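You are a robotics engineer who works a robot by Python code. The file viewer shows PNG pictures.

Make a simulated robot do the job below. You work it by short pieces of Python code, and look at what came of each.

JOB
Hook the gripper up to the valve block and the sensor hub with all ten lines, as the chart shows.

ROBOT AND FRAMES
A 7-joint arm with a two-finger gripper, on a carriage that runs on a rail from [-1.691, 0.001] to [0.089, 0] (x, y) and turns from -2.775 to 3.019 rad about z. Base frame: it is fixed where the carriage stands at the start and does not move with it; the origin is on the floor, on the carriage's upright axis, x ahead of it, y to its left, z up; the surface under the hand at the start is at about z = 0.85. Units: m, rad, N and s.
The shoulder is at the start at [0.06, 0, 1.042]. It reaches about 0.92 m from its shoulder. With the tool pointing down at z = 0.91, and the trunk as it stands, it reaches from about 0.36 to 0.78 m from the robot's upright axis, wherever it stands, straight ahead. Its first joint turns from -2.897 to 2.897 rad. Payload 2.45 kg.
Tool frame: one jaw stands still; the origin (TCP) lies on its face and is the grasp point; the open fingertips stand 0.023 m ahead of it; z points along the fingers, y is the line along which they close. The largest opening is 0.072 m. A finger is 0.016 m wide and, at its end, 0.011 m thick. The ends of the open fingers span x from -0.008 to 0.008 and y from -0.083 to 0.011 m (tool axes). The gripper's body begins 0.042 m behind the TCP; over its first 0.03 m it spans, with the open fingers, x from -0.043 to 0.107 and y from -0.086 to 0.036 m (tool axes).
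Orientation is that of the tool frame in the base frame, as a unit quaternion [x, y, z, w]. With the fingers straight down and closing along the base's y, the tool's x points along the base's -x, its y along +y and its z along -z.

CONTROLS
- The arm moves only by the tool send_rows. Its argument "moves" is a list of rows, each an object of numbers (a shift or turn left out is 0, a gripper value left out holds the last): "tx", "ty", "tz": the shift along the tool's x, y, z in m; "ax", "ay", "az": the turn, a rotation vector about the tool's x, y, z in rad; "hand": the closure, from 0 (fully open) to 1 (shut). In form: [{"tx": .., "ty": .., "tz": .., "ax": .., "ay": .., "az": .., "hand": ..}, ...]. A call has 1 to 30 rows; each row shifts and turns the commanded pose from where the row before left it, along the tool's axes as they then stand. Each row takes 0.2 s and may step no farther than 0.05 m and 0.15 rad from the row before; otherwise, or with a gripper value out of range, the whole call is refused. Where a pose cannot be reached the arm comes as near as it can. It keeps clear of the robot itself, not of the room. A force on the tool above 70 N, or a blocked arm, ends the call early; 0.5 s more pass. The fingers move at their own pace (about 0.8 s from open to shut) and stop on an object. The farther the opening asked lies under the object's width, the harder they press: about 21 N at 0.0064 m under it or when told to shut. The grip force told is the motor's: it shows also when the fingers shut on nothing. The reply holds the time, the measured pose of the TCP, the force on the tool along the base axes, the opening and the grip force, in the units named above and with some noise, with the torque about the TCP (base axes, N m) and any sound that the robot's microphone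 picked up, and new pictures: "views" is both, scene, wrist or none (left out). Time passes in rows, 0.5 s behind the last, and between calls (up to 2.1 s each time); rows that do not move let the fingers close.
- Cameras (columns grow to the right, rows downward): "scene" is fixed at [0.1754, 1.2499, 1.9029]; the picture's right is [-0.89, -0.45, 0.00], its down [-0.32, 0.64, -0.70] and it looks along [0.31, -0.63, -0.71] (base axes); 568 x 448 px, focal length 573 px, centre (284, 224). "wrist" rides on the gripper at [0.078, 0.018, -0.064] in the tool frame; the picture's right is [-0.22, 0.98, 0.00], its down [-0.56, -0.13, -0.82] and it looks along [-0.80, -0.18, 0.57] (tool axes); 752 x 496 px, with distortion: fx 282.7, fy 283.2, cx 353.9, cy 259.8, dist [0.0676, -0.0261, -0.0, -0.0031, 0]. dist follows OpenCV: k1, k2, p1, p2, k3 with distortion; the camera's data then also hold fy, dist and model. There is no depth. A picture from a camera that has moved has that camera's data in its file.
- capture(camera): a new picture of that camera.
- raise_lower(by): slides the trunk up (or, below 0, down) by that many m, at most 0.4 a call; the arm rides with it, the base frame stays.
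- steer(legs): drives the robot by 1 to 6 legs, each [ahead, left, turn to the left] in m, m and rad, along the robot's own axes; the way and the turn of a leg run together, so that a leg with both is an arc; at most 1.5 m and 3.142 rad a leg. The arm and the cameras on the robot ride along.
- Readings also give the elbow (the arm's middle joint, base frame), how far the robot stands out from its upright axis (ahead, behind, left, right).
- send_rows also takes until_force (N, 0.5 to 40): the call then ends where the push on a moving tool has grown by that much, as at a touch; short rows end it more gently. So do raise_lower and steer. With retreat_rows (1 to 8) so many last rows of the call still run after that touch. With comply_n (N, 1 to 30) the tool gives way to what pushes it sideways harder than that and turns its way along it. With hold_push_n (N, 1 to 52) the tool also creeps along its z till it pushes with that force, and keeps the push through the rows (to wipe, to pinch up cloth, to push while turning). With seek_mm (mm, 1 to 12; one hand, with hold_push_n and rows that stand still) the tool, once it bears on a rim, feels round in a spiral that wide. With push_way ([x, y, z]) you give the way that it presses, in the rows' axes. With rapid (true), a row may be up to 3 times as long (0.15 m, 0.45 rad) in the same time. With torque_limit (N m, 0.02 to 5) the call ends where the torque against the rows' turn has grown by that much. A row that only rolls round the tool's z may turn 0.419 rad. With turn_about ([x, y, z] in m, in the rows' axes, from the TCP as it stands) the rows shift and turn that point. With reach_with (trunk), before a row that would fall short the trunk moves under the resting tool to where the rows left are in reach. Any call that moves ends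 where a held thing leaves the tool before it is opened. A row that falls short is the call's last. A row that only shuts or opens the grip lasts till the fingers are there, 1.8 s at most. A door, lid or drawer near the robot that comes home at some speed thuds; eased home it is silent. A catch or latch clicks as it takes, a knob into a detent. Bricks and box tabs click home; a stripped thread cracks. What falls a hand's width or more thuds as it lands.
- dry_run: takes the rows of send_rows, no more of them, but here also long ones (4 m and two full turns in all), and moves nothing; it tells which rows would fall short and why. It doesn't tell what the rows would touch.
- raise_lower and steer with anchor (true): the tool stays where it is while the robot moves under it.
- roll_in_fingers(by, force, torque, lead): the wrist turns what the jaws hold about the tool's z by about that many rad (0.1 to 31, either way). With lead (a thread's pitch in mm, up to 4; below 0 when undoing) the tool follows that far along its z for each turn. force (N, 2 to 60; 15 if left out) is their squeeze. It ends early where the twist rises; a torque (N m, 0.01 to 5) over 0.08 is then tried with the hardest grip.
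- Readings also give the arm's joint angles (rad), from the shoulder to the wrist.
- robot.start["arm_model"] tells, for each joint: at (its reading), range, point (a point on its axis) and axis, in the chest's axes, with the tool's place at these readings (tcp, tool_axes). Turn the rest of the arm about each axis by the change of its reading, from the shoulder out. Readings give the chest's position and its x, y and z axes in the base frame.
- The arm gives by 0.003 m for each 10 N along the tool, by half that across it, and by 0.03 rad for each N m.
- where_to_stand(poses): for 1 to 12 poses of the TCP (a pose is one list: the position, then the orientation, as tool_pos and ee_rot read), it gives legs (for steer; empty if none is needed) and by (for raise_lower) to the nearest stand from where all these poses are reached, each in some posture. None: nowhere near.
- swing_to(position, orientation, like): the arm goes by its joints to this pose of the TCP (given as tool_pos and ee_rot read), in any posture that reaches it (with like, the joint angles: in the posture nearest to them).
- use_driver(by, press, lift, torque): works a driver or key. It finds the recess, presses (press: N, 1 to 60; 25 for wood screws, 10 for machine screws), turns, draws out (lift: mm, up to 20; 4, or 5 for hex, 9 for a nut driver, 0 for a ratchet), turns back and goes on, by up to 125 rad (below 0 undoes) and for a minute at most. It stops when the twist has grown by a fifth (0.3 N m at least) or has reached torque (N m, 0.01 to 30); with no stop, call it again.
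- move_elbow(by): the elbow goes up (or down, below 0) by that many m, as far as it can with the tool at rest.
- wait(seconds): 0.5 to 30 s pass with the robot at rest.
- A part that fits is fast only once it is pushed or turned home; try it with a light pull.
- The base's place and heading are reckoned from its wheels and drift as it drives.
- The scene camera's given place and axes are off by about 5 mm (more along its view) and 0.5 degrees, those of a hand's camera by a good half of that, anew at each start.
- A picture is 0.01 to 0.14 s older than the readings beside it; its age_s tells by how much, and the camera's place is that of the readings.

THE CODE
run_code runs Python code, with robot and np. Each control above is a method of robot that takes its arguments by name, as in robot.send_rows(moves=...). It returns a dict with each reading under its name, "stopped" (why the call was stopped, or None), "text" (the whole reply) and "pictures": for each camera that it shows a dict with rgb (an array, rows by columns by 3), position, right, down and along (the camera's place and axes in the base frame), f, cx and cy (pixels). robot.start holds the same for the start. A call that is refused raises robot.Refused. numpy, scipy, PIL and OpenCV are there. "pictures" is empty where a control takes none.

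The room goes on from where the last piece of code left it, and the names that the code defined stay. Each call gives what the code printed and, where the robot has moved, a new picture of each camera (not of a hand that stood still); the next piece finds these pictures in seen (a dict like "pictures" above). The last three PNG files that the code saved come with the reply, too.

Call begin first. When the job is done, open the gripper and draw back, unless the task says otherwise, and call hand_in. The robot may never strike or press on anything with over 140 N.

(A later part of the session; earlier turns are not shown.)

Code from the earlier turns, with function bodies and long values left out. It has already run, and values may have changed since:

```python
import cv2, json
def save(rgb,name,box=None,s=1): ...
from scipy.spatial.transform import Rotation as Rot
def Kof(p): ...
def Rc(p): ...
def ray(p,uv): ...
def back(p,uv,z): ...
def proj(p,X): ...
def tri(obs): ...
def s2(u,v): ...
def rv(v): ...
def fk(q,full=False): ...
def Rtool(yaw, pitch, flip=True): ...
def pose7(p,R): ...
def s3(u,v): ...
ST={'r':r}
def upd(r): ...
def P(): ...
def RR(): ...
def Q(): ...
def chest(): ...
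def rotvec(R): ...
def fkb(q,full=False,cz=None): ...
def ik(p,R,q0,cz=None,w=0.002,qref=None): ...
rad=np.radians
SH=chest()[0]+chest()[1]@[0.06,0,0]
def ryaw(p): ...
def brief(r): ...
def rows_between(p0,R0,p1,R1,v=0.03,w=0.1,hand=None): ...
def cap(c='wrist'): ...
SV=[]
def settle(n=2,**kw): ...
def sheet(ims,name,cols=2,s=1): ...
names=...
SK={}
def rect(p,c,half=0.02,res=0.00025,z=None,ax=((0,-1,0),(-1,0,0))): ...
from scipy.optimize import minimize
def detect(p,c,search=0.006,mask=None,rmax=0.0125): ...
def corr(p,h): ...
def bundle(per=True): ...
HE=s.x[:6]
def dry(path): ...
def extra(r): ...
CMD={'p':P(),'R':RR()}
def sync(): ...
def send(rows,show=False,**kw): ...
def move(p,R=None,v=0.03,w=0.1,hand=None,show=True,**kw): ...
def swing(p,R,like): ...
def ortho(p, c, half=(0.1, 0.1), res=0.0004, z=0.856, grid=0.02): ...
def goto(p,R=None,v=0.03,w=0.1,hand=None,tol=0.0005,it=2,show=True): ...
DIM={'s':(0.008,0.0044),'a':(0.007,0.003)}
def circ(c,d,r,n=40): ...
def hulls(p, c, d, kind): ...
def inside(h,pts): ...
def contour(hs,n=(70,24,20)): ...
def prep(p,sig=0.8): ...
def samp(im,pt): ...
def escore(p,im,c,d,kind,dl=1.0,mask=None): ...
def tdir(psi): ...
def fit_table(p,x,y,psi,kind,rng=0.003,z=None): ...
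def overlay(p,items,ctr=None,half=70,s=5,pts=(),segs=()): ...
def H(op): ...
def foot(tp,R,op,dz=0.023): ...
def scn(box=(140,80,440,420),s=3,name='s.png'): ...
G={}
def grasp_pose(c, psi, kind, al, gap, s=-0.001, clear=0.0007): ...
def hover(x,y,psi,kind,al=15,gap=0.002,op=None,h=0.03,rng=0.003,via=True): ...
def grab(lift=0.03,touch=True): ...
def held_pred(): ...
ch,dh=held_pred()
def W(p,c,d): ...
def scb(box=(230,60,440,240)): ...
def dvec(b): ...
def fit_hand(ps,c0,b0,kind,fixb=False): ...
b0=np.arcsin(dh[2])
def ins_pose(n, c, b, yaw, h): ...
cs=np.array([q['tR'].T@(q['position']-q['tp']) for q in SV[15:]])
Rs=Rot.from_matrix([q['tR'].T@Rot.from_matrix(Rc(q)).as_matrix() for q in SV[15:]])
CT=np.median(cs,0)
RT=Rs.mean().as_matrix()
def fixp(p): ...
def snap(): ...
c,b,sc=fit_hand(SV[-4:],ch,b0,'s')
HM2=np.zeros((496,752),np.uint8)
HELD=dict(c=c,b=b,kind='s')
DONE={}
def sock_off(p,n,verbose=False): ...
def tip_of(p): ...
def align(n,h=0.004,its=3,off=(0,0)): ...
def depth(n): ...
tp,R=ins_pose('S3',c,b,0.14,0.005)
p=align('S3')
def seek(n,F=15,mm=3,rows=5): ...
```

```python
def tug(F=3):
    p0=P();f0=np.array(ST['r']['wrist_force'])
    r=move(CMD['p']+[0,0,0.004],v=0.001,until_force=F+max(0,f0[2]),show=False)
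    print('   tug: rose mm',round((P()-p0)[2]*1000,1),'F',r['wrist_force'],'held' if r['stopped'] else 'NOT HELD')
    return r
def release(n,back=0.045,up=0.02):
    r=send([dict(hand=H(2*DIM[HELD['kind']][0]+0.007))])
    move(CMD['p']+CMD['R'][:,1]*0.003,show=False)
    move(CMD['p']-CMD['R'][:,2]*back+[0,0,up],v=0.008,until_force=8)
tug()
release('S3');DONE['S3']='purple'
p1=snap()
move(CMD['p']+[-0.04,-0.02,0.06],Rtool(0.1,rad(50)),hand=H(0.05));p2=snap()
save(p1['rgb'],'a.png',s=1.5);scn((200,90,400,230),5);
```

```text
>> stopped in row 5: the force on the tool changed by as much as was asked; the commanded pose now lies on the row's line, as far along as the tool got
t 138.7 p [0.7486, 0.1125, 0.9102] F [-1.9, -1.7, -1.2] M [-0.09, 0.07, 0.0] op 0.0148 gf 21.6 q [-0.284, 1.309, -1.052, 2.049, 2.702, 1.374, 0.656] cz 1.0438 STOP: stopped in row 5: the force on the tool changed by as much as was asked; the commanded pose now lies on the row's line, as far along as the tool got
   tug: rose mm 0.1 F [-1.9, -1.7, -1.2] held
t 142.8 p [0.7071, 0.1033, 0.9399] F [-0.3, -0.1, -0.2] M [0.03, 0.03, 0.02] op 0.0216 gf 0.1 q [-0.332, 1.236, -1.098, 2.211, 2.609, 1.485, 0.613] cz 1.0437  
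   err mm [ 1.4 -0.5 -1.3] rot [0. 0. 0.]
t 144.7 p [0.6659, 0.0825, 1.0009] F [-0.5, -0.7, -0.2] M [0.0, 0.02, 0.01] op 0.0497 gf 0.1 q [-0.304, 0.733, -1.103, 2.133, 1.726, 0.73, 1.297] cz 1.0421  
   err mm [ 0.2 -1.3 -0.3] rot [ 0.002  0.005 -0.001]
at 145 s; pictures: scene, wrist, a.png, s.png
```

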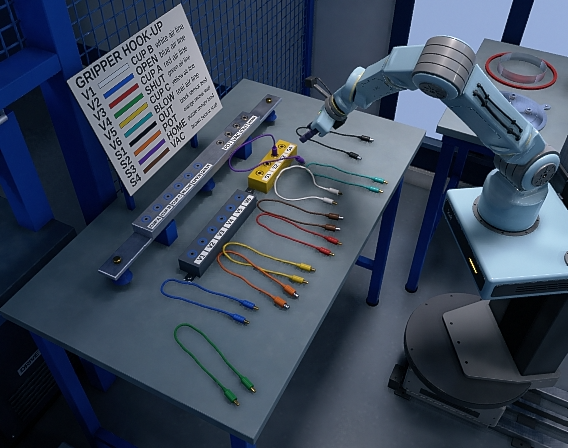

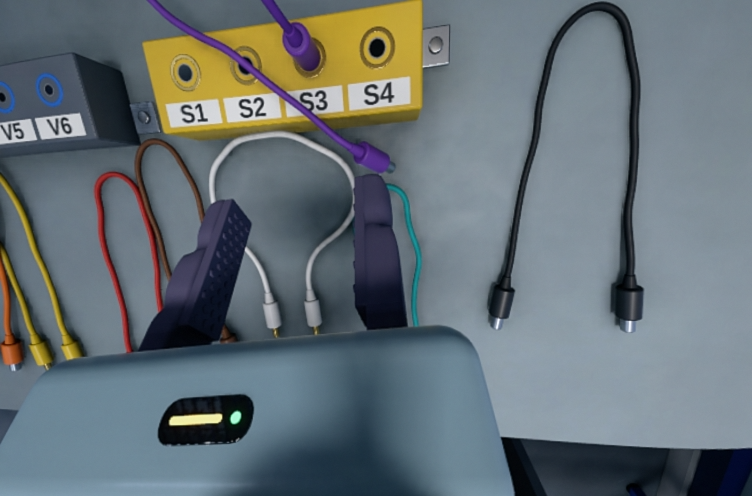

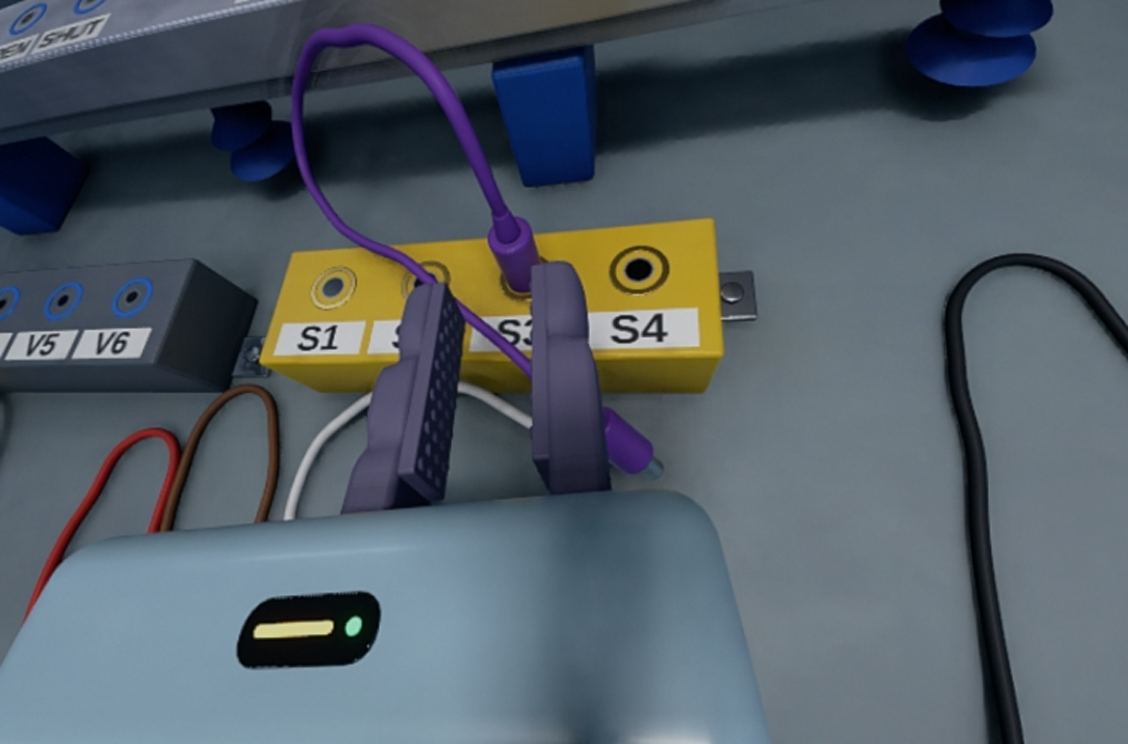

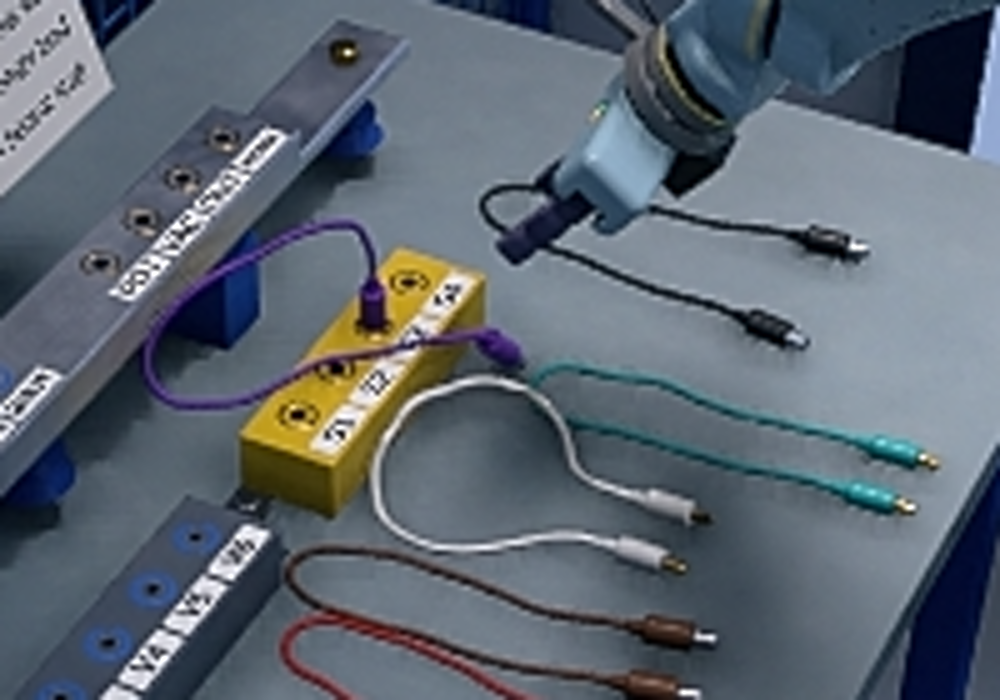

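```python
def d3(psi,gam): return np.array([-np.cos(psi)*np.cos(gam),-np.sin(psi)*np.cos(gam),-np.sin(gam)])
HM5=np.zeros((496,752),np.uint8)
cv2.fillPoly(HM5,[np.array([(0,430),(35,365),(72,350),(138,345),(175,255),(212,200),(235,195),(254,222),(230,342),(352,328),(352,175),(386,170),(402,240),(410,322),(460,325),(485,360),(518,496),(0,496)])],1)
def fit3d(ps,c0,psi0,gam0,kind,mask=HM5,tries=6):
    sc=np.array([0.002,0.002,0.002,0.08,0.08]);x0=np.r_[c0,psi0,gam0];rs=np.random.RandomState(0);res=[]
    imsA=[prep(p,1.8) for p in ps];imsB=[prep(p,0.7) for p in ps]
    def f(u,ims,dl):
        x=x0+u*sc
        return -np.mean([escore(p,im,x[:3],d3(x[3],x[4]),kind,dl,mask) for p,im in zip(ps,ims)])
    for t in range(tries):
        u0=rs.randn(5)*0.8*(t>0)
        o=minimize(f,u0,args=(imsA,2.0),method='Nelder-Mead',options=dict(xatol=0.1,fatol=1e-2,maxfev=200,initial_simplex=u0+np.r_[np.zeros((1,5)),np.eye(5)]))
        o=minimize(f,o.x,args=(imsB,1.0),method='Nelder-Mead',options=dict(xatol=0.03,fatol=1e-3,maxfev=300,initial_simplex=o.x+np.r_[np.zeros((1,5)),np.eye(5)*0.4]))
        res.append((o.fun,x0+o.x*sc))
    res.sort(key=lambda a:a[0])
    for s_,x in res[:3]: print('  fit3d',x[:3],np.degrees(x[3:]).round(1),round(-s_,2))
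    x=res[0][1];return x[:3],x[3],x[4]
def look(X,yaw,pitch,dist,uv=(0.35,-0.35)):
    # pose that puts X at normalised picture coords uv, at distance dist
    R=Rtool(yaw,rad(pitch));v=RT@np.array([uv[0],uv[1],1.]);v/=np.linalg.norm(v)
    return np.array(X)-R@(CT+v*dist),R
X0=np.array([0.705,0.07,0.865]);vs=[]
for yaw,pit,dist,uv in [(0.3,50,0.19,(-0.2,-0.45)),(0.3,40,0.2,(0.7,-0.1)),(0.6,75,0.2,(-0.7,-0.3))]:
    tp,R=look(X0,yaw,pit,dist,uv);print(tp)
    tp[2]=max(tp[2],0.99)
    move(tp,R,show=False,until_force=8);vs.append(snap())
sheet([overlay(p,[],ctr=proj(p,X0),half=60,s=5) for p in vs],'a.png',cols=3);print([proj(p,X0) for p in vs])
```

```text
[0.6646 0.0182 0.9439]
[0.6878 0.1703 0.9455]
[ 0.7555 -0.0343  0.9276]
[array([317.1164, 143.9446]), array([522.6268, 232.5136]), array([198.881 , 135.3475])]
at 164 s; pictures: scene, wrist, a.png
```

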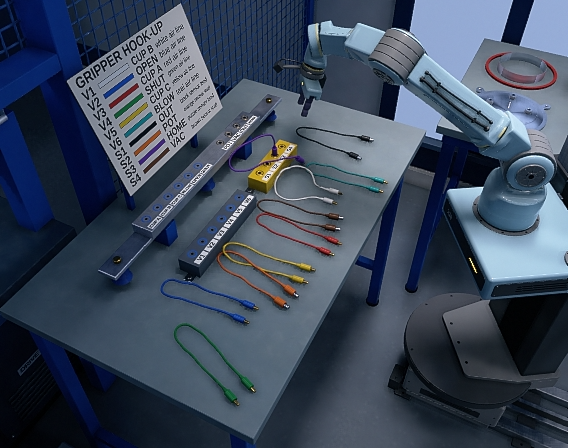

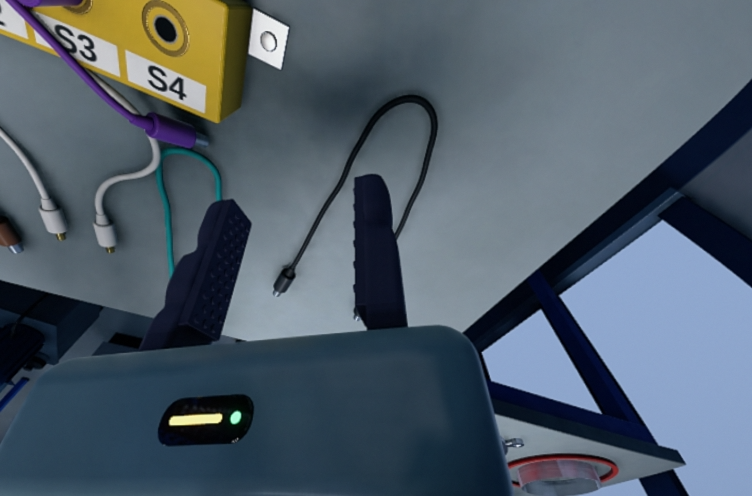

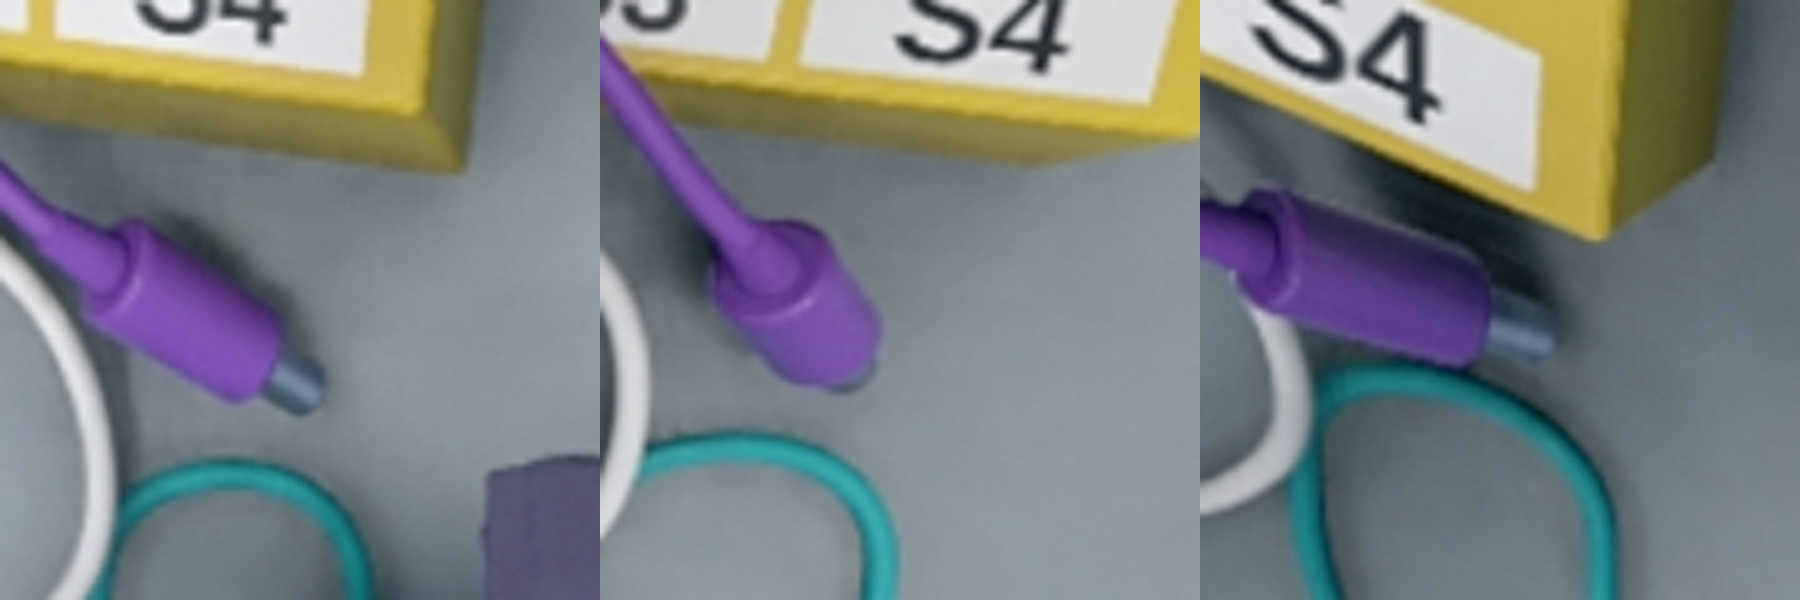

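```python
def unc(p,X0,uv,k=0,half=60,s=5):
    ctr=proj(p,X0);x0=int(np.clip(ctr[0]-half,0,752-2*half));y0=int(np.clip(ctr[1]-half,0,496-2*half))
    return np.array([(uv[0]-k*2*half*s+.5)/s-.5+x0,(uv[1]+.5)/s-.5+y0])
def init3d(vs,X0,boots,tips,half=60,s=5):
    A,ea=tri([(p,unc(p,X0,u,k,half,s)) for k,(p,u) in enumerate(zip(vs,boots)) if u is not None])
    Bp,eb=tri([(p,unc(p,X0,u,k,half,s)) for k,(p,u) in enumerate(zip(vs,tips)) if u is not None])
    d=Bp-A;L=np.linalg.norm(d);d/=L;print('init',A,Bp,'len',round(L,4),ea,eb)
    return (A*25+Bp*23)/48,np.arctan2(-d[1],-d[0]),np.arcsin(-d[2])
c,psi,gam=init3d(vs,X0,[(52,226),(742,250),None],[(308,395),(848,372),(1540,332)])
c,psi,gam=fit3d(vs,c,psi,gam,'s')
sheet([overlay(p,[(c,d3(psi,gam),'s')],half=50,s=6) for p in vs],'a.png',cols=3)
```

```text
init [0.7083 0.0989 0.8872] [0.6943 0.0712 0.8507] len 0.0479 [array([-0. ,  0.7]), array([ 0.2, -0.6])] [array([ 1. , -1.2]), array([-1.2,  0.1]), array([-0.2,  1.3])]
  fit3d [0.7021 0.0859 0.8696] [62.1 49. ] 7.4
  fit3d [0.7021 0.0859 0.8697] [61.8 49.4] 7.4
  fit3d [0.702  0.0859 0.8696] [61.8 49.6] 7.4
at 164 s; pictures: a.png
```

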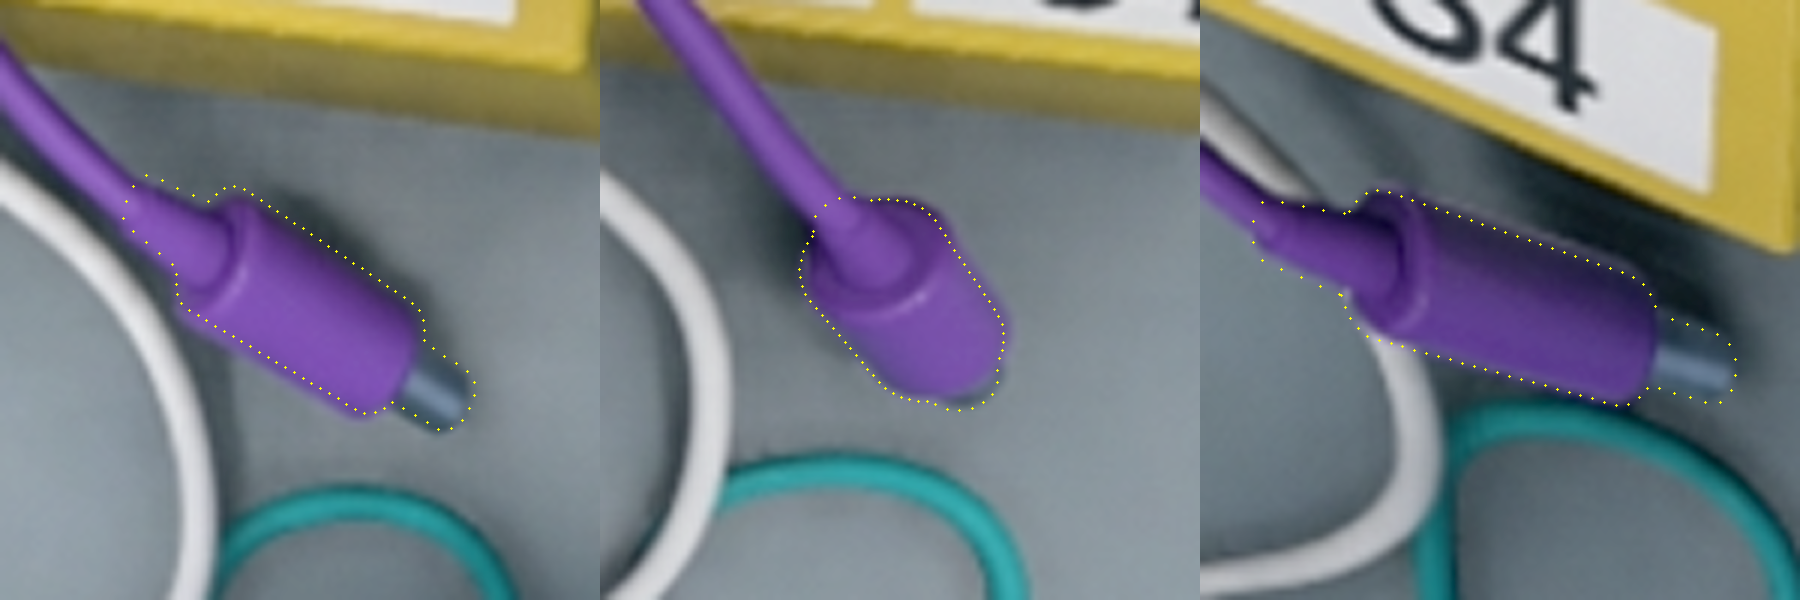

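```python
def boxpts(lo,hi,st):
    g=[np.linspace(l,h,max(2,int(np.ceil((h-l)/st))+1)) for l,h in zip(lo,hi)]
    return np.stack(np.meshgrid(*g),-1).reshape(-1,3)
def hand_pts(op):
    t=np.arange(16)*np.pi/8
    return dict(fix=np.r_[boxpts([-.008,0,.005],[.008,.011,.0236],.004),boxpts([-.01,0,-.042],[.01,.016,.005],.006)],
      mov=np.r_[boxpts([-.008,-op-.011,.005],[.008,-op,.0236],.004),boxpts([-.01,-op-.016,-.042],[.01,-op,.005],.006)],
      slab=boxpts([-.022,-.086,-.075],[.022,.036,-.042],.008),
      box=boxpts([-.043,-.03,-.11],[0,.03,-.06],.01),
      cam=np.r_[boxpts([.068,0,-.088],[.107,.038,-.05],.01),np.linspace([.035,.015,-.11],[.08,.018,-.075],6)],
      wrist=np.concatenate([np.c_[r*np.cos(t),r*np.sin(t),np.full(16,z)] for z,r in [(-.08,.04),(-.095,.04),(-.11,.04),(-.125,.04),(-.14,.045),(-.16,.055),(-.18,.06),(-.2,.055)]]))
BOX={'table':([0.43,-0.24,0.7],[1.08,0.865,0.85]),'hub':([0.727,0.052,0.8],[0.785,0.236,0.8895]),'valve':([0.727,0.294,0.8],[0.785,0.566,0.8895]),'bar':([0.846,0.052,0.92],[0.905,0.566,0.9495]),'ext':([0.855,-0.05,0.85],[0.905,0.67,0.935]),'chart':([0.97,0.03,0.85],[1.1,0.6,1.4])}
def clear(tp,R,op,skip=()):
    bx=dict(BOX)
    for n in DONE:
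        if n not in skip: bx[n]=(SK[n]+[-.007,-.007,0],SK[n]+[.007,.007,.038])
    out=[]
    for k,pts in hand_pts(op).items():
        X=pts@R.T+tp
        for n,(lo,hi) in bx.items():
            q=np.maximum(np.array(lo)-X,X-np.array(hi));d=np.linalg.norm(np.maximum(q,0),axis=1)+np.minimum(q.max(1),0)
            out.append((round(float(d.min())*1000,1),k,n))
    return sorted(out)
def grasp3(c,d,kind,beta,roll,zp=0.014,gap=0.003,s=-0.002):
    y=np.cross([0,0,1.],d);y/=np.linalg.norm(y);y=rv(d*rad(roll))@y
    b=rad(beta);n=np.cross(y,d)   # n: tool z for beta=0
    z=n*np.cos(b)+d*np.sin(b);R=np.c_[np.cross(y,z),y,z]
    return c+s*d-zp*z+(DIM[kind][0]+gap)*y,R
def yp(R): z=R[:,2];return np.degrees([np.arctan2(z[1],z[0]),np.arcsin(-z[2]),np.arcsin(R[2,1])]).round(0)
def options(c,d,kind,betas=(15,25),rolls=(-40,-20,0,20,40),**kw):
    for be in betas:
        for ro in rolls:
            tp,R=grasp3(c,d,kind,be,ro,**kw);w=tp-0.1816*R[:,2]
            q,e1,e2=ik(tp,R,Q())
            print(be,ro,'yaw/pitch/roll',yp(R),'wrist',round(np.linalg.norm(w-np.r_[SH[:2],chest()[0][2]]),3),'ik',round(e1,3),q.round(1),clear(tp,R,2*DIM[kind][0]+0.007)[:3])
d=d3(psi,gam);tp,R=grasp3(c,d,'s',25,0);print(R.T@d,dvec(rad(25)))
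options(c,d,'s')
save(ortho(SV[1],(0.88,0.15),(0.07,0.2),0.0005,z=0.949),'a.png')
```

```text
[-0.9063  0.      0.4226] [-0.9063  0.      0.4226]
15 -40 yaw/pitch/roll [120.  43. -25.] wrist 0.653 ik 0.0 [ 0.5  1.1 -0.3  1.2  0.3  1.9  0.5] [(-10.4, 'fix', 'hub'), (0.1, 'slab', 'hub'), (0.7, 'fix', 'table')]
15 -20 yaw/pitch/roll [ 95.  52. -13.] wrist 0.591 ik 0.0 [ 0.4  1.  -0.5  1.5  0.7  1.5  0.6] [(-4.7, 'fix', 'hub'), (4.1, 'fix', 'table'), (11.5, 'mov', 'table')]
15 0 yaw/pitch/roll [62. 56.  0.] wrist 0.527 ik 0.0 [ 0.2  0.9 -0.6  1.8  1.2  1.2  0.5] [(-0.6, 'fix', 'hub'), (8.7, 'fix', 'table'), (8.7, 'mov', 'table')]
15 20 yaw/pitch/roll [29. 52. 13.] wrist 0.47 ik 0.0 [-0.1  1.1 -1.   2.   1.7  1.3  0.4] [(0.2, 'fix', 'hub'), (3.9, 'mov', 'table'), (11.3, 'fix', 'table')]
15 40 yaw/pitch/roll [ 4. 43. 25.] wrist 0.431 ik 0.0 [-0.4  1.4 -1.3  2.1  2.   1.3  0.6] [(0.3, 'mov', 'table'), (3.5, 'fix', 'hub'), (14.2, 'fix', 'table')]
25 -40 yaw/pitch/roll [129.  51. -25.] wrist 0.656 ik 0.0 [ 0.5  1.1 -0.4  1.2  0.2  1.9  0.6] [(-9.5, 'fix', 'hub'), (0.8, 'fix', 'table'), (1.9, 'slab', 'hub')]
25 -20 yaw/pitch/roll [102.  61. -13.] wrist 0.598 ik 0.0 [ 0.3  1.  -0.5  1.5  0.6  1.4  0.7] [(-5.3, 'fix', 'hub'), (4.5, 'fix', 'table'), (11.9, 'mov', 'table')]
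25 0 yaw/pitch/roll [62. 66.  0.] wrist 0.539 ik 0.0 [ 0.2  0.9 -0.7  1.7  1.   1.1  0.7] [(-1.7, 'fix', 'hub'), (9.1, 'fix', 'table'), (9.1, 'mov', 'table')]
25 20 yaw/pitch/roll [22. 61. 13.] wrist 0.487 ik 0.0 [-0.1  1.  -1.   1.9  1.5  1.   0.7] [(0.4, 'fix', 'hub'), (4.2, 'mov', 'table'), (11.6, 'fix', 'table')]
25 40 yaw/pitch/roll [-5. 51. 25.] wrist 0.452 ik 0.0 [-0.4  1.4 -1.3  2.   1.9  1.1  0.8] [(0.4, 'mov', 'table'), (3.5, 'fix', 'hub'), (14.3, 'fix', 'table')]
at 164 s; pictures: a.png
```

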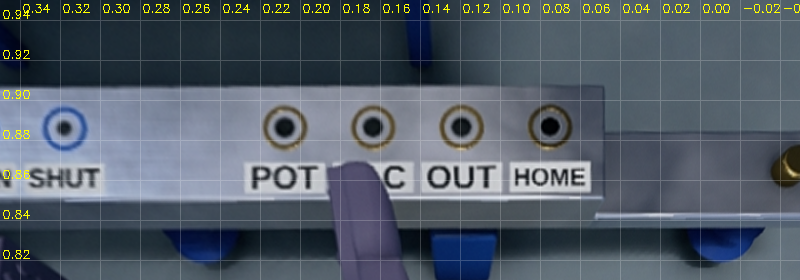

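```python
BOX['bar']=([0.851,0.052,0.93],[0.905,0.566,0.9495]);BOX['ext']=([0.843,-0.05,0.85],[0.885,0.67,0.93])
def pre3(c,d,kind,be,ro,back=0.035,op=None,zp=0.015,gap=0.002,s=-0.002,up=0.05):
    op=2*DIM[kind][0]+gap+0.005 if op is None else op
    tp,R=grasp3(c,d,kind,be,ro,zp,gap,s);print(yp(R),clear(tp,R,op)[:4])
    G.update(c=c,d=d,kind=kind,be=be,op=op,tp=tp,R=R,zp=zp,gap=gap,s=s)
    a=tp-back*R[:,2]
    if up: move(a+[0,0,up],R,hand=H(op),show=False)
    move(a,R,v=0.008,hand=H(op),until_force=6,show=False);goto(a,R,it=1)
    p=snap()
    save(overlay(p,[(c,d,kind)],segs=foot(tp,R,op,G['zp']),half=80,s=5),'a.png')
    return p
p=pre3(c,d,'s',25,27,zp=0.016)
```

```text
[11. 58. 17.] [(2.9, 'fix', 'hub'), (4.2, 'mov', 'table'), (14.0, 'fix', 'table'), (23.6, 'mov', 'hub')]
t 168.3 p [0.6834, 0.0748, 0.9171] F [-0.1, -0.1, -0.3] M [-0.01, 0.0, -0.02] op 0.0218 gf 0.0 q [-0.068, 0.836, -0.84, 2.035, 1.681, 0.71, 0.632] cz 1.0442  
   err mm [ 1.2 -0.3 -0.1] rot [ 0.001  0.002 -0.002]
at 168 s; pictures: scene, wrist, a.png
```

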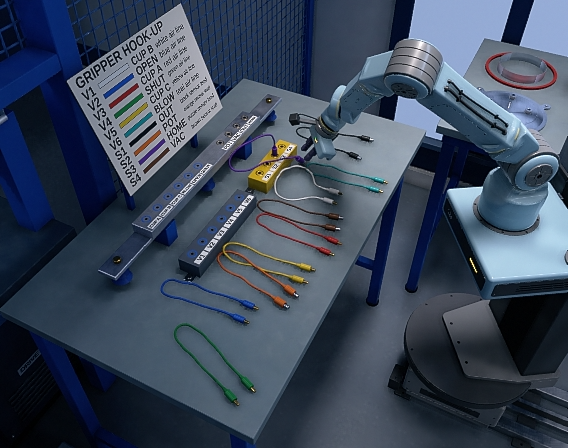

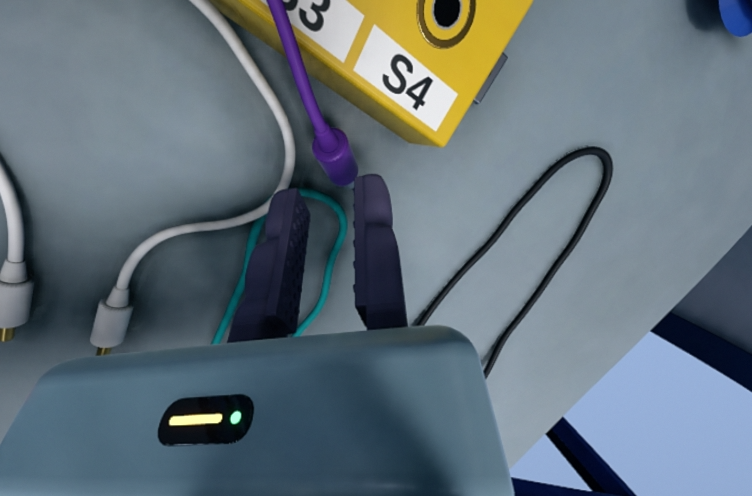

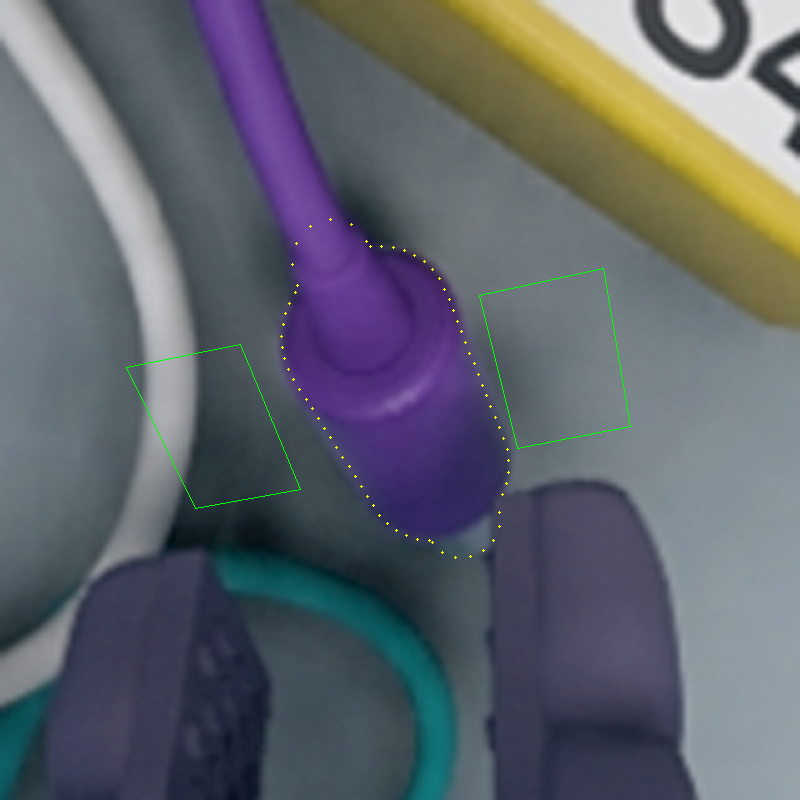

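```python
def grab3(out=0.02,lift=0.03):
    tp,R=G['tp'],G['R']
    r=move(tp,R,v=0.004,until_force=3,show=False)
    print('reach err (tool axes) mm',(R.T@(P()-tp)*1000).round(1))
    G['pre']=snap()
    if (R.T@(P()-tp))[2]<-0.004: print('EARLY CONTACT');return False
    r=send([dict(hand=1.0)],show=True)
    move(CMD['p']-R[:,2]*out+[0,0,lift],v=0.006,until_force=6)
    b=rad(G['be']);c0=np.array([0,-DIM[G['kind']][0]+0.0009,G['zp']])-G['s']*dvec(b)
    measure(c0,b,G['kind'],extra_im=[overlay(G['pre'],[(G['c'],G['d'],G['kind'])],half=50,s=6)])
    return True
def measure(c0=None,b0=None,kind=None,n=1,extra_im=[]):
    c0=HELD['c'] if c0 is None else c0;b0=HELD['b'] if b0 is None else b0;kind=kind or HELD['kind']
    ps=[snap()]
    c,b,sc=fit_hand(ps,c0,b0,kind);print('in hand',(c*1000).round(1),np.degrees(b).round(1),'score',round(sc,2),'prior',(c0*1000).round(1),np.degrees(b0).round(1),'tip',((c+.025*dvec(b))*1000).round(1))
    HELD.update(c=c,b=b,kind=kind)
    sheet(extra_im+[overlay(p,[(*W(p,c,dvec(b)),kind)],half=50,s=6) for p in ps],'a.png',cols=len(extra_im)+1)
grab3(out=0.005,lift=0.04)
```

```text
reach err (tool axes) mm [-0.3  0.7 -1.6]
t 171.1 p [0.6997, 0.0778, 0.8889] F [0.2, -0.7, 0.9] M [-0.02, -0.01, 0.01] op 0.0148 gf 20.5 q [-0.051, 0.927, -0.827, 1.974, 1.728, 0.74, 0.62] cz 1.0439  
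t 173.2 p [0.6987, 0.0771, 0.9314] F [-0.5, 0.9, -0.1] M [0.01, -0.03, 0.03] op 0.0148 gf 21.1 q [-0.07, 0.826, -0.852, 1.976, 1.574, 0.702, 0.75] cz 1.0439  
   err mm [ 1.  -1.  -0.4] rot [ 0.002  0.    -0.003]
in hand [-0.8 -6.5 14.4] 27.0 score 7.19 prior [-1.8 -6.6 16.8] 25.0 tip [-23.   -6.5  25.7]
at 173 s; pictures: scene, wrist, a.png
```

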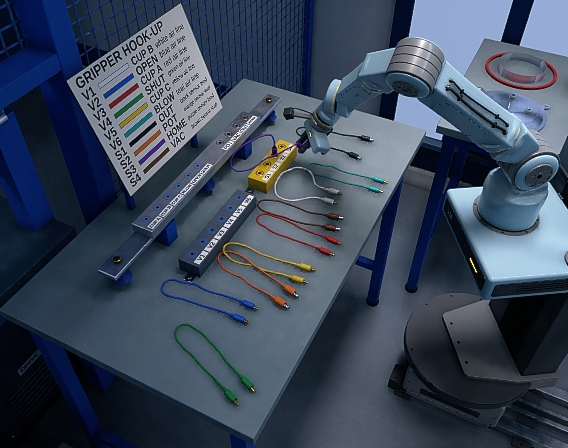

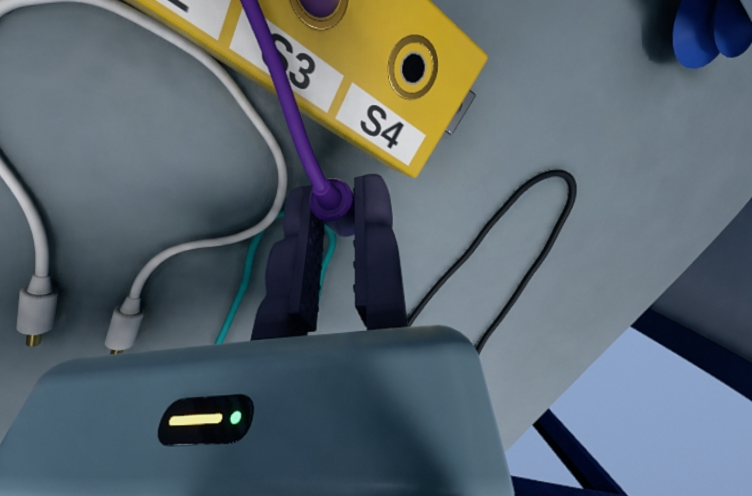

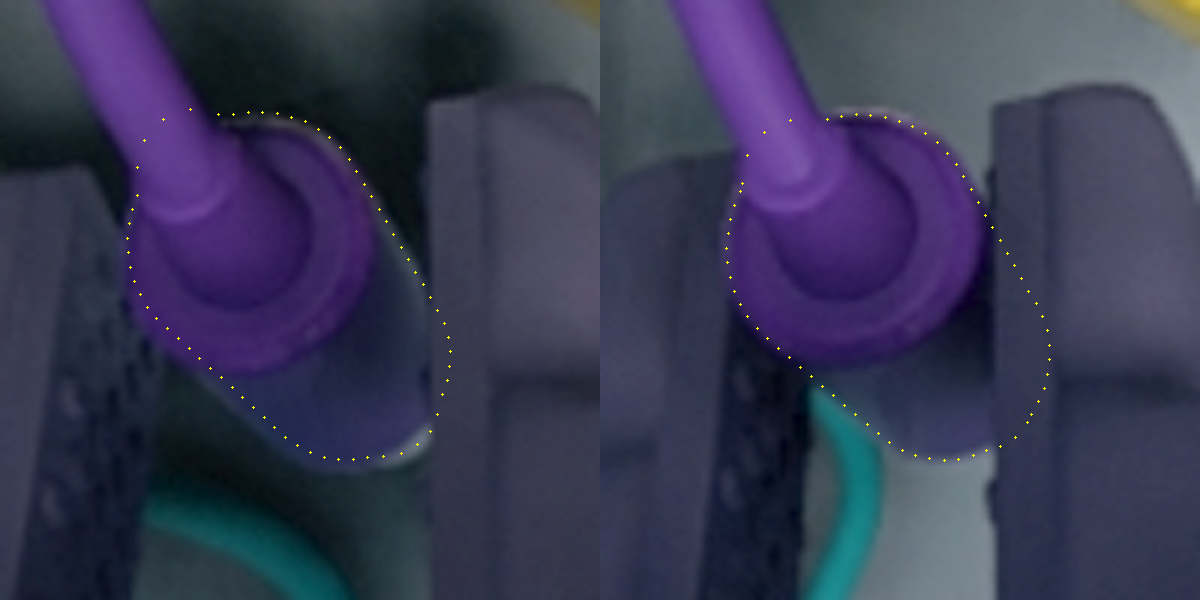

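```python
B=(190,40,400,220);ims=[]
tp,R=ins_pose('HOME',HELD['c'],HELD['b'],0.0,0.04)
move([0.74,0.06,1.02],R,v=0.01,w=0.06,until_force=6);ims.append(scb(B))
move(tp,R,v=0.01,until_force=6);ims.append(scb(B))
measure()
sheet(ims,'b.png',cols=2,s=3.5)
```

```text
t 177.7 p [0.7407, 0.0594, 1.0194] F [-1.4, 0.2, -0.1] M [0.01, -0.03, -0.04] op 0.0148 gf 20.8 q [-0.182, 0.827, -0.998, 2.063, 2.44, 0.85, 0.747] cz 1.0439  
   err mm [ 0.7 -0.6 -0.6] rot [0.    0.005 0.   ]
t 183.4 p [0.87, 0.0688, 1.0208] F [0.2, -1.3, -0.2] M [-0.02, 0.06, -0.01] op 0.0148 gf 21.3 q [0.047, 0.948, -0.808, 1.557, 2.342, 0.529, 1.049] cz 1.0439  
   err mm [-1.6 -2.5 -0.3] rot [-0.003  0.003  0.001]
in hand [-0.  -6.4 13.8] 25.7 score 7.74 prior [-0.8 -6.5 14.4] 27.0 tip [-22.6  -6.4  24.7]
at 183 s; pictures: scene, wrist, a.png, b.png
```

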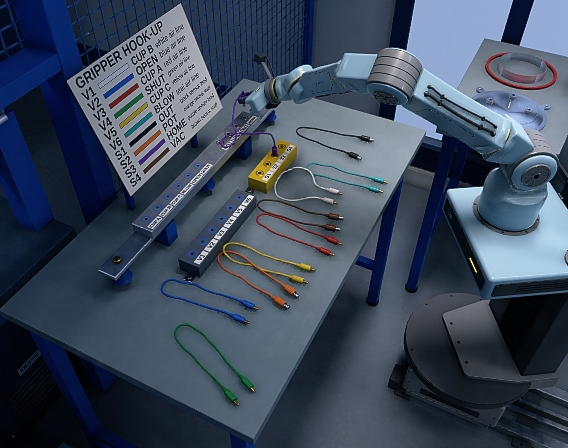

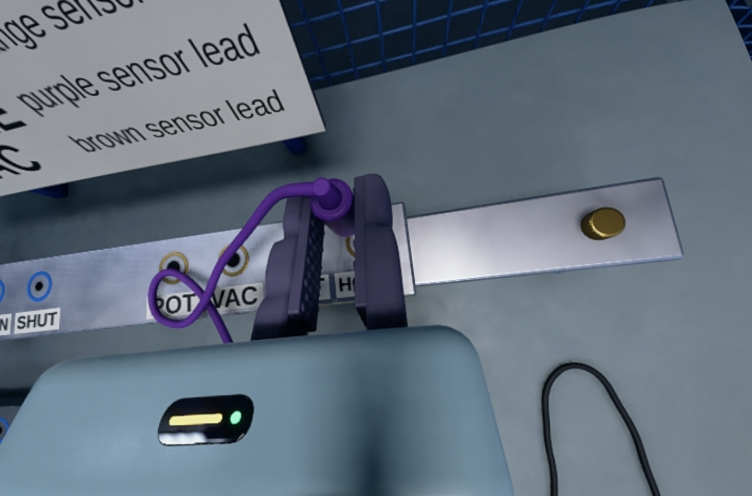

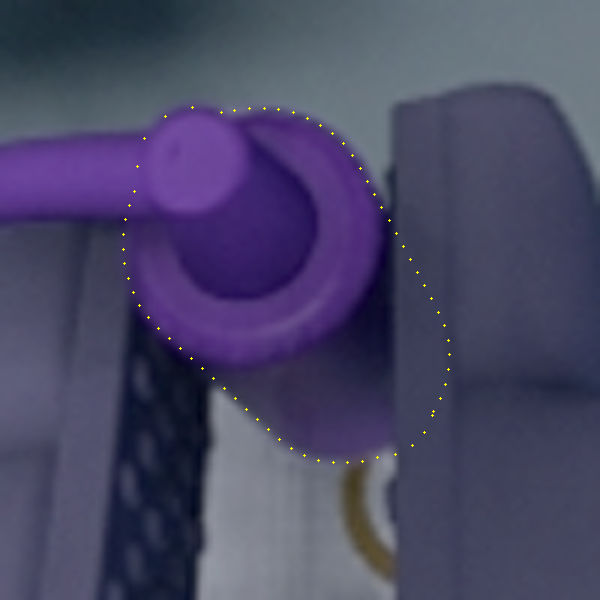

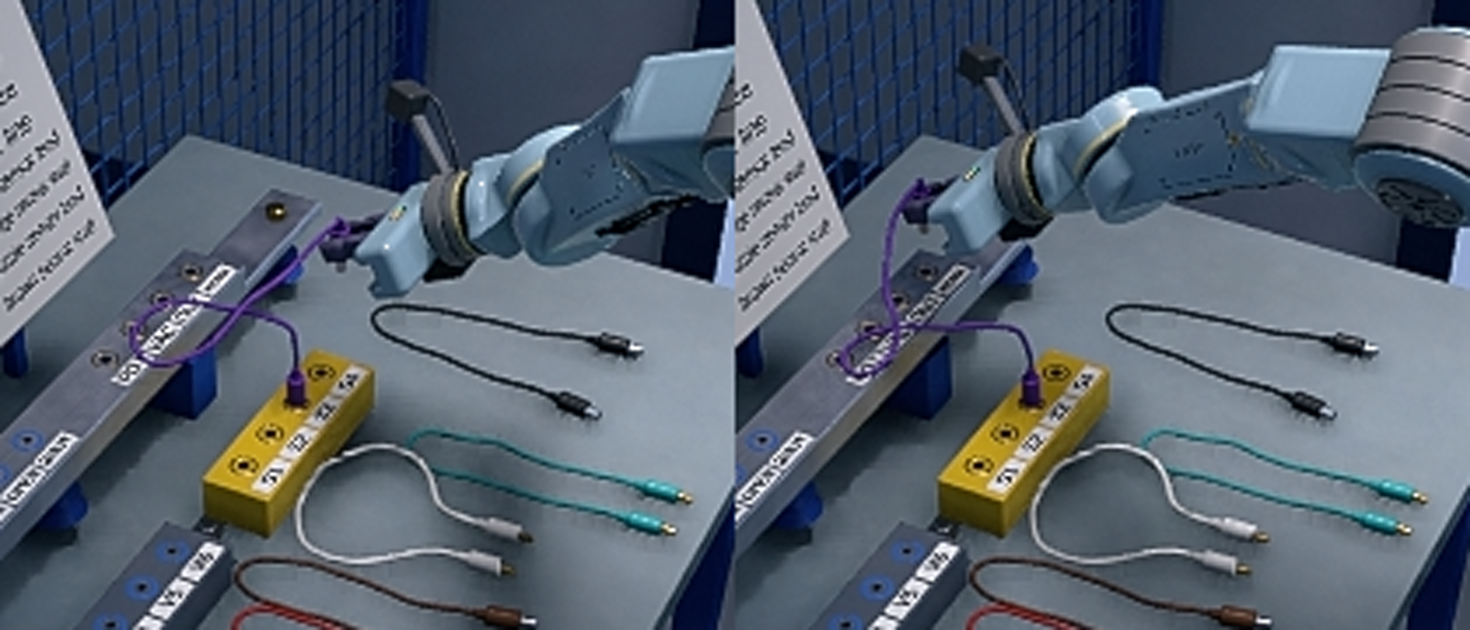

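```python
ims=[]
for pp,yw in [([0.80,0.14,1.09],0.1),([0.78,0.27,1.08],0.3),([0.87,0.24,1.10],0.2),([0.89,0.12,1.10],0.1)]:
    move(pp,Rtool(yw,HELD['b']),v=0.012,until_force=6,show=False);ims.append(scb(B))
brief(ST['r']);sheet(ims,'b.png',cols=2,s=3)
```

```text
t 204.1 p [0.8904, 0.1181, 1.1009] F [0.6, 0.2, -0.6] M [-0.01, 0.04, 0.03] op 0.0148 gf 20.9 q [0.157, 0.796, -0.548, 1.398, 2.044, 0.314, 1.239] cz 1.0439
at 204 s; pictures: scene, wrist, b.png
```

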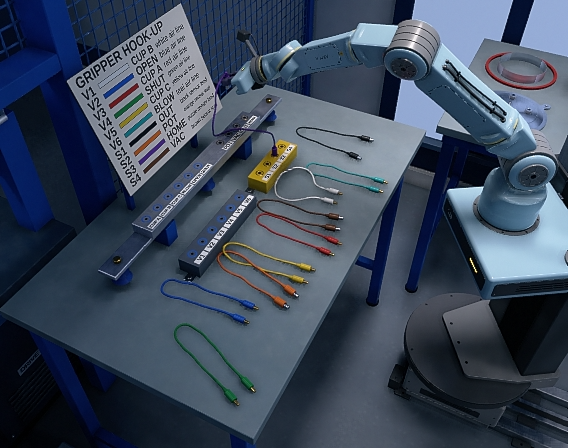

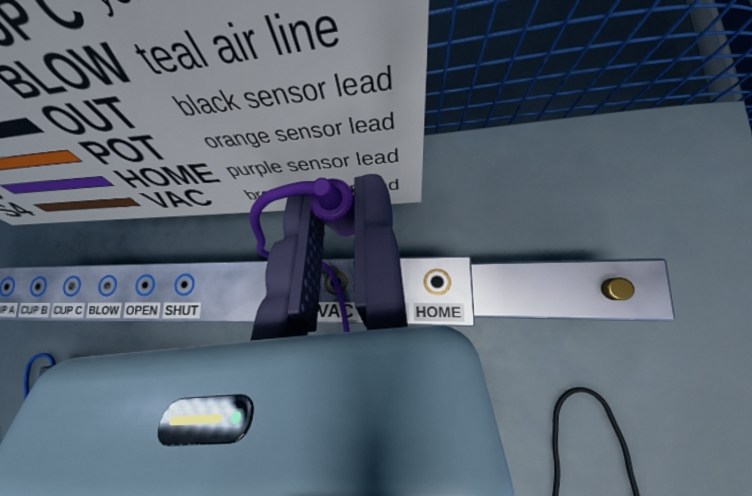

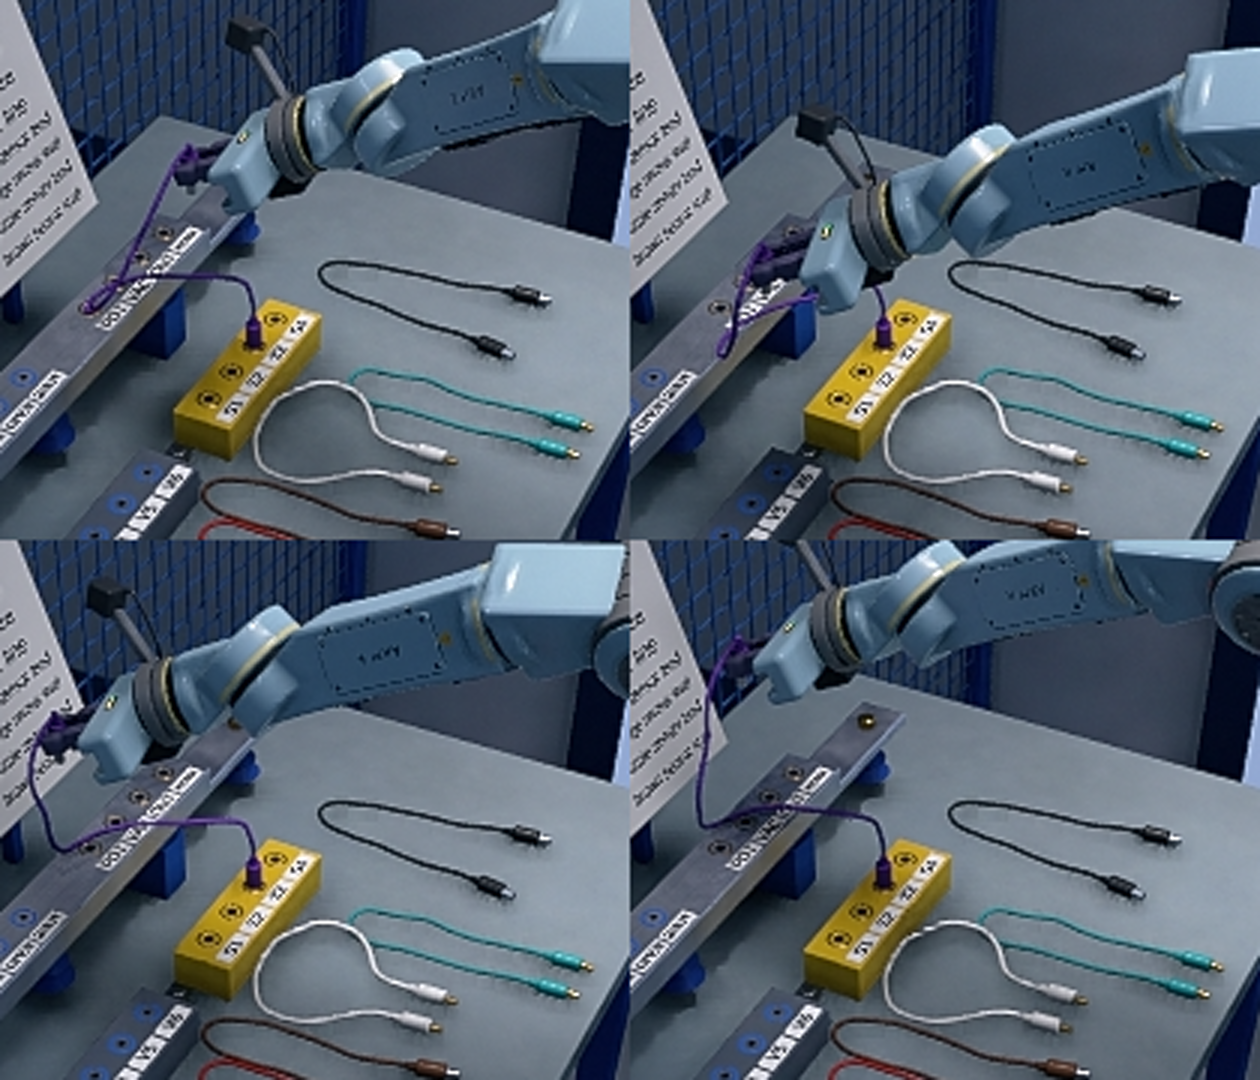

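```python
ims=[]
tp,R=ins_pose('HOME',HELD['c'],HELD['b'],0.0,0.03)
for pp,yw in [([0.87,-0.10,1.10],-0.1),([0.87,-0.06,1.04],-0.1),(tp,0.0)]:
    move(pp,Rtool(yw,HELD['b']),v=0.012,until_force=6,show=False);ims.append(scb(B))
brief(ST['r']);sheet(ims,'b.png',cols=3,s=2.7)
```

```text
t 222.5 p [0.8709, 0.0716, 1.0093] F [0.1, -0.7, 1.1] M [-0.01, 0.0, 0.0] op 0.0148 gf 21.1 q [0.065, 0.955, -0.768, 1.567, 2.452, 0.545, 0.922] cz 1.0439
at 222 s; pictures: scene, wrist, b.png
```

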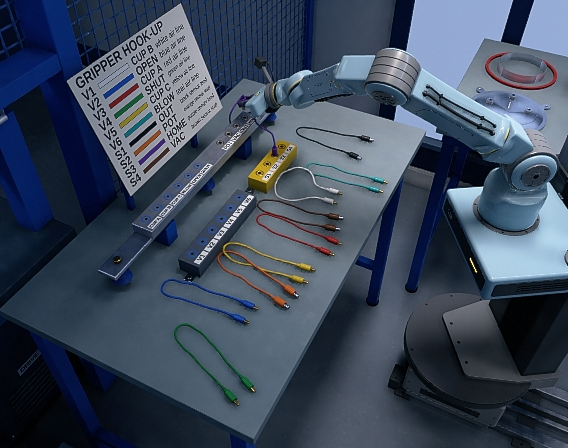

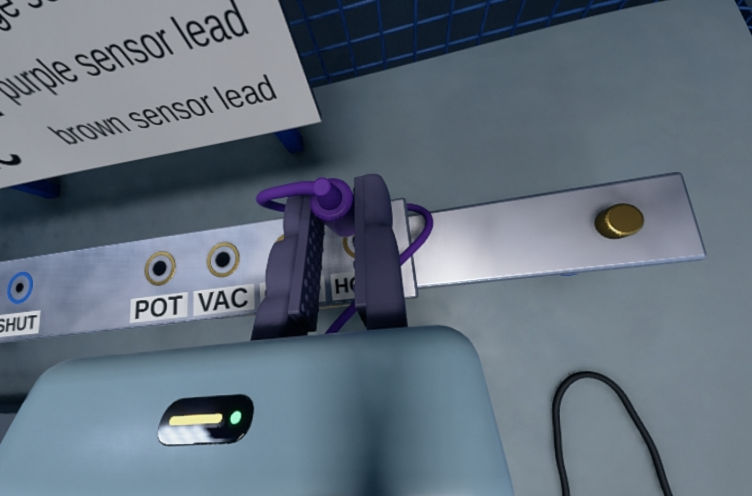

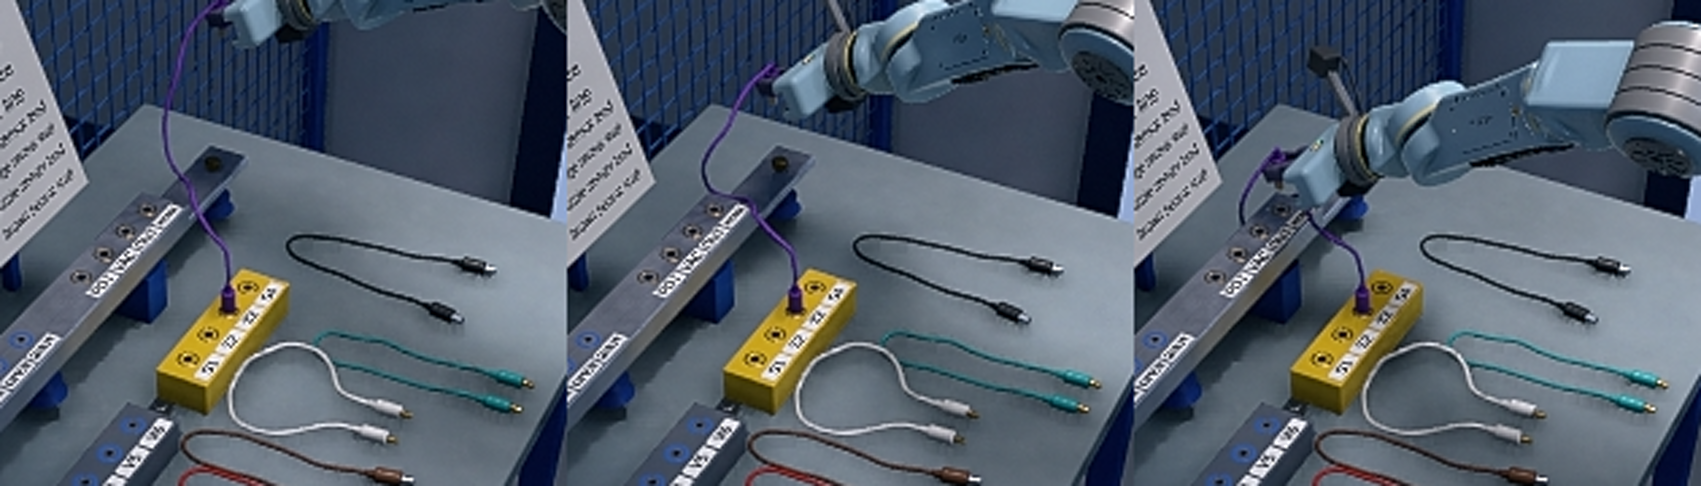

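```python
move(tp+[0,0.025,0.0],v=0.01,show=False);p=snap();save(p['rgb'],'b.png',(220,130,500,330),3)
tp,R=ins_pose('HOME',HELD['c'],HELD['b'],0.0,0.006);move(tp+[0,0,0.015],R,v=0.01,show=False);move(tp,R,v=0.005,until_force=4)
p=align('HOME',h=0.005,its=2);save(p['rgb'],'a.png',(220,130,500,330),3)
```

```text
t 225.6 p [0.8721, 0.0699, 0.9849] F [0.2, -0.3, 0.1] M [0.0, -0.03, -0.03] op 0.0148 gf 20.6 q [0.056, 1.007, -0.787, 1.573, 2.496, 0.59, 0.895] cz 1.0439  
   err mm [ 0.5 -1.5 -1. ] rot [-0.001  0.003  0.002]
align HOME e mm [0.2 0.6 0.5] tilt [-0.   0.1  0. ] rings 2 [-0.6 -0.3  0. ]
align HOME e mm [0.2 0.7 0.3] tilt [-0.   0.1  0. ] rings 2 [-0.6 -0.4  0. ]
at 226 s; pictures: scene, wrist, b.png, a.png
```

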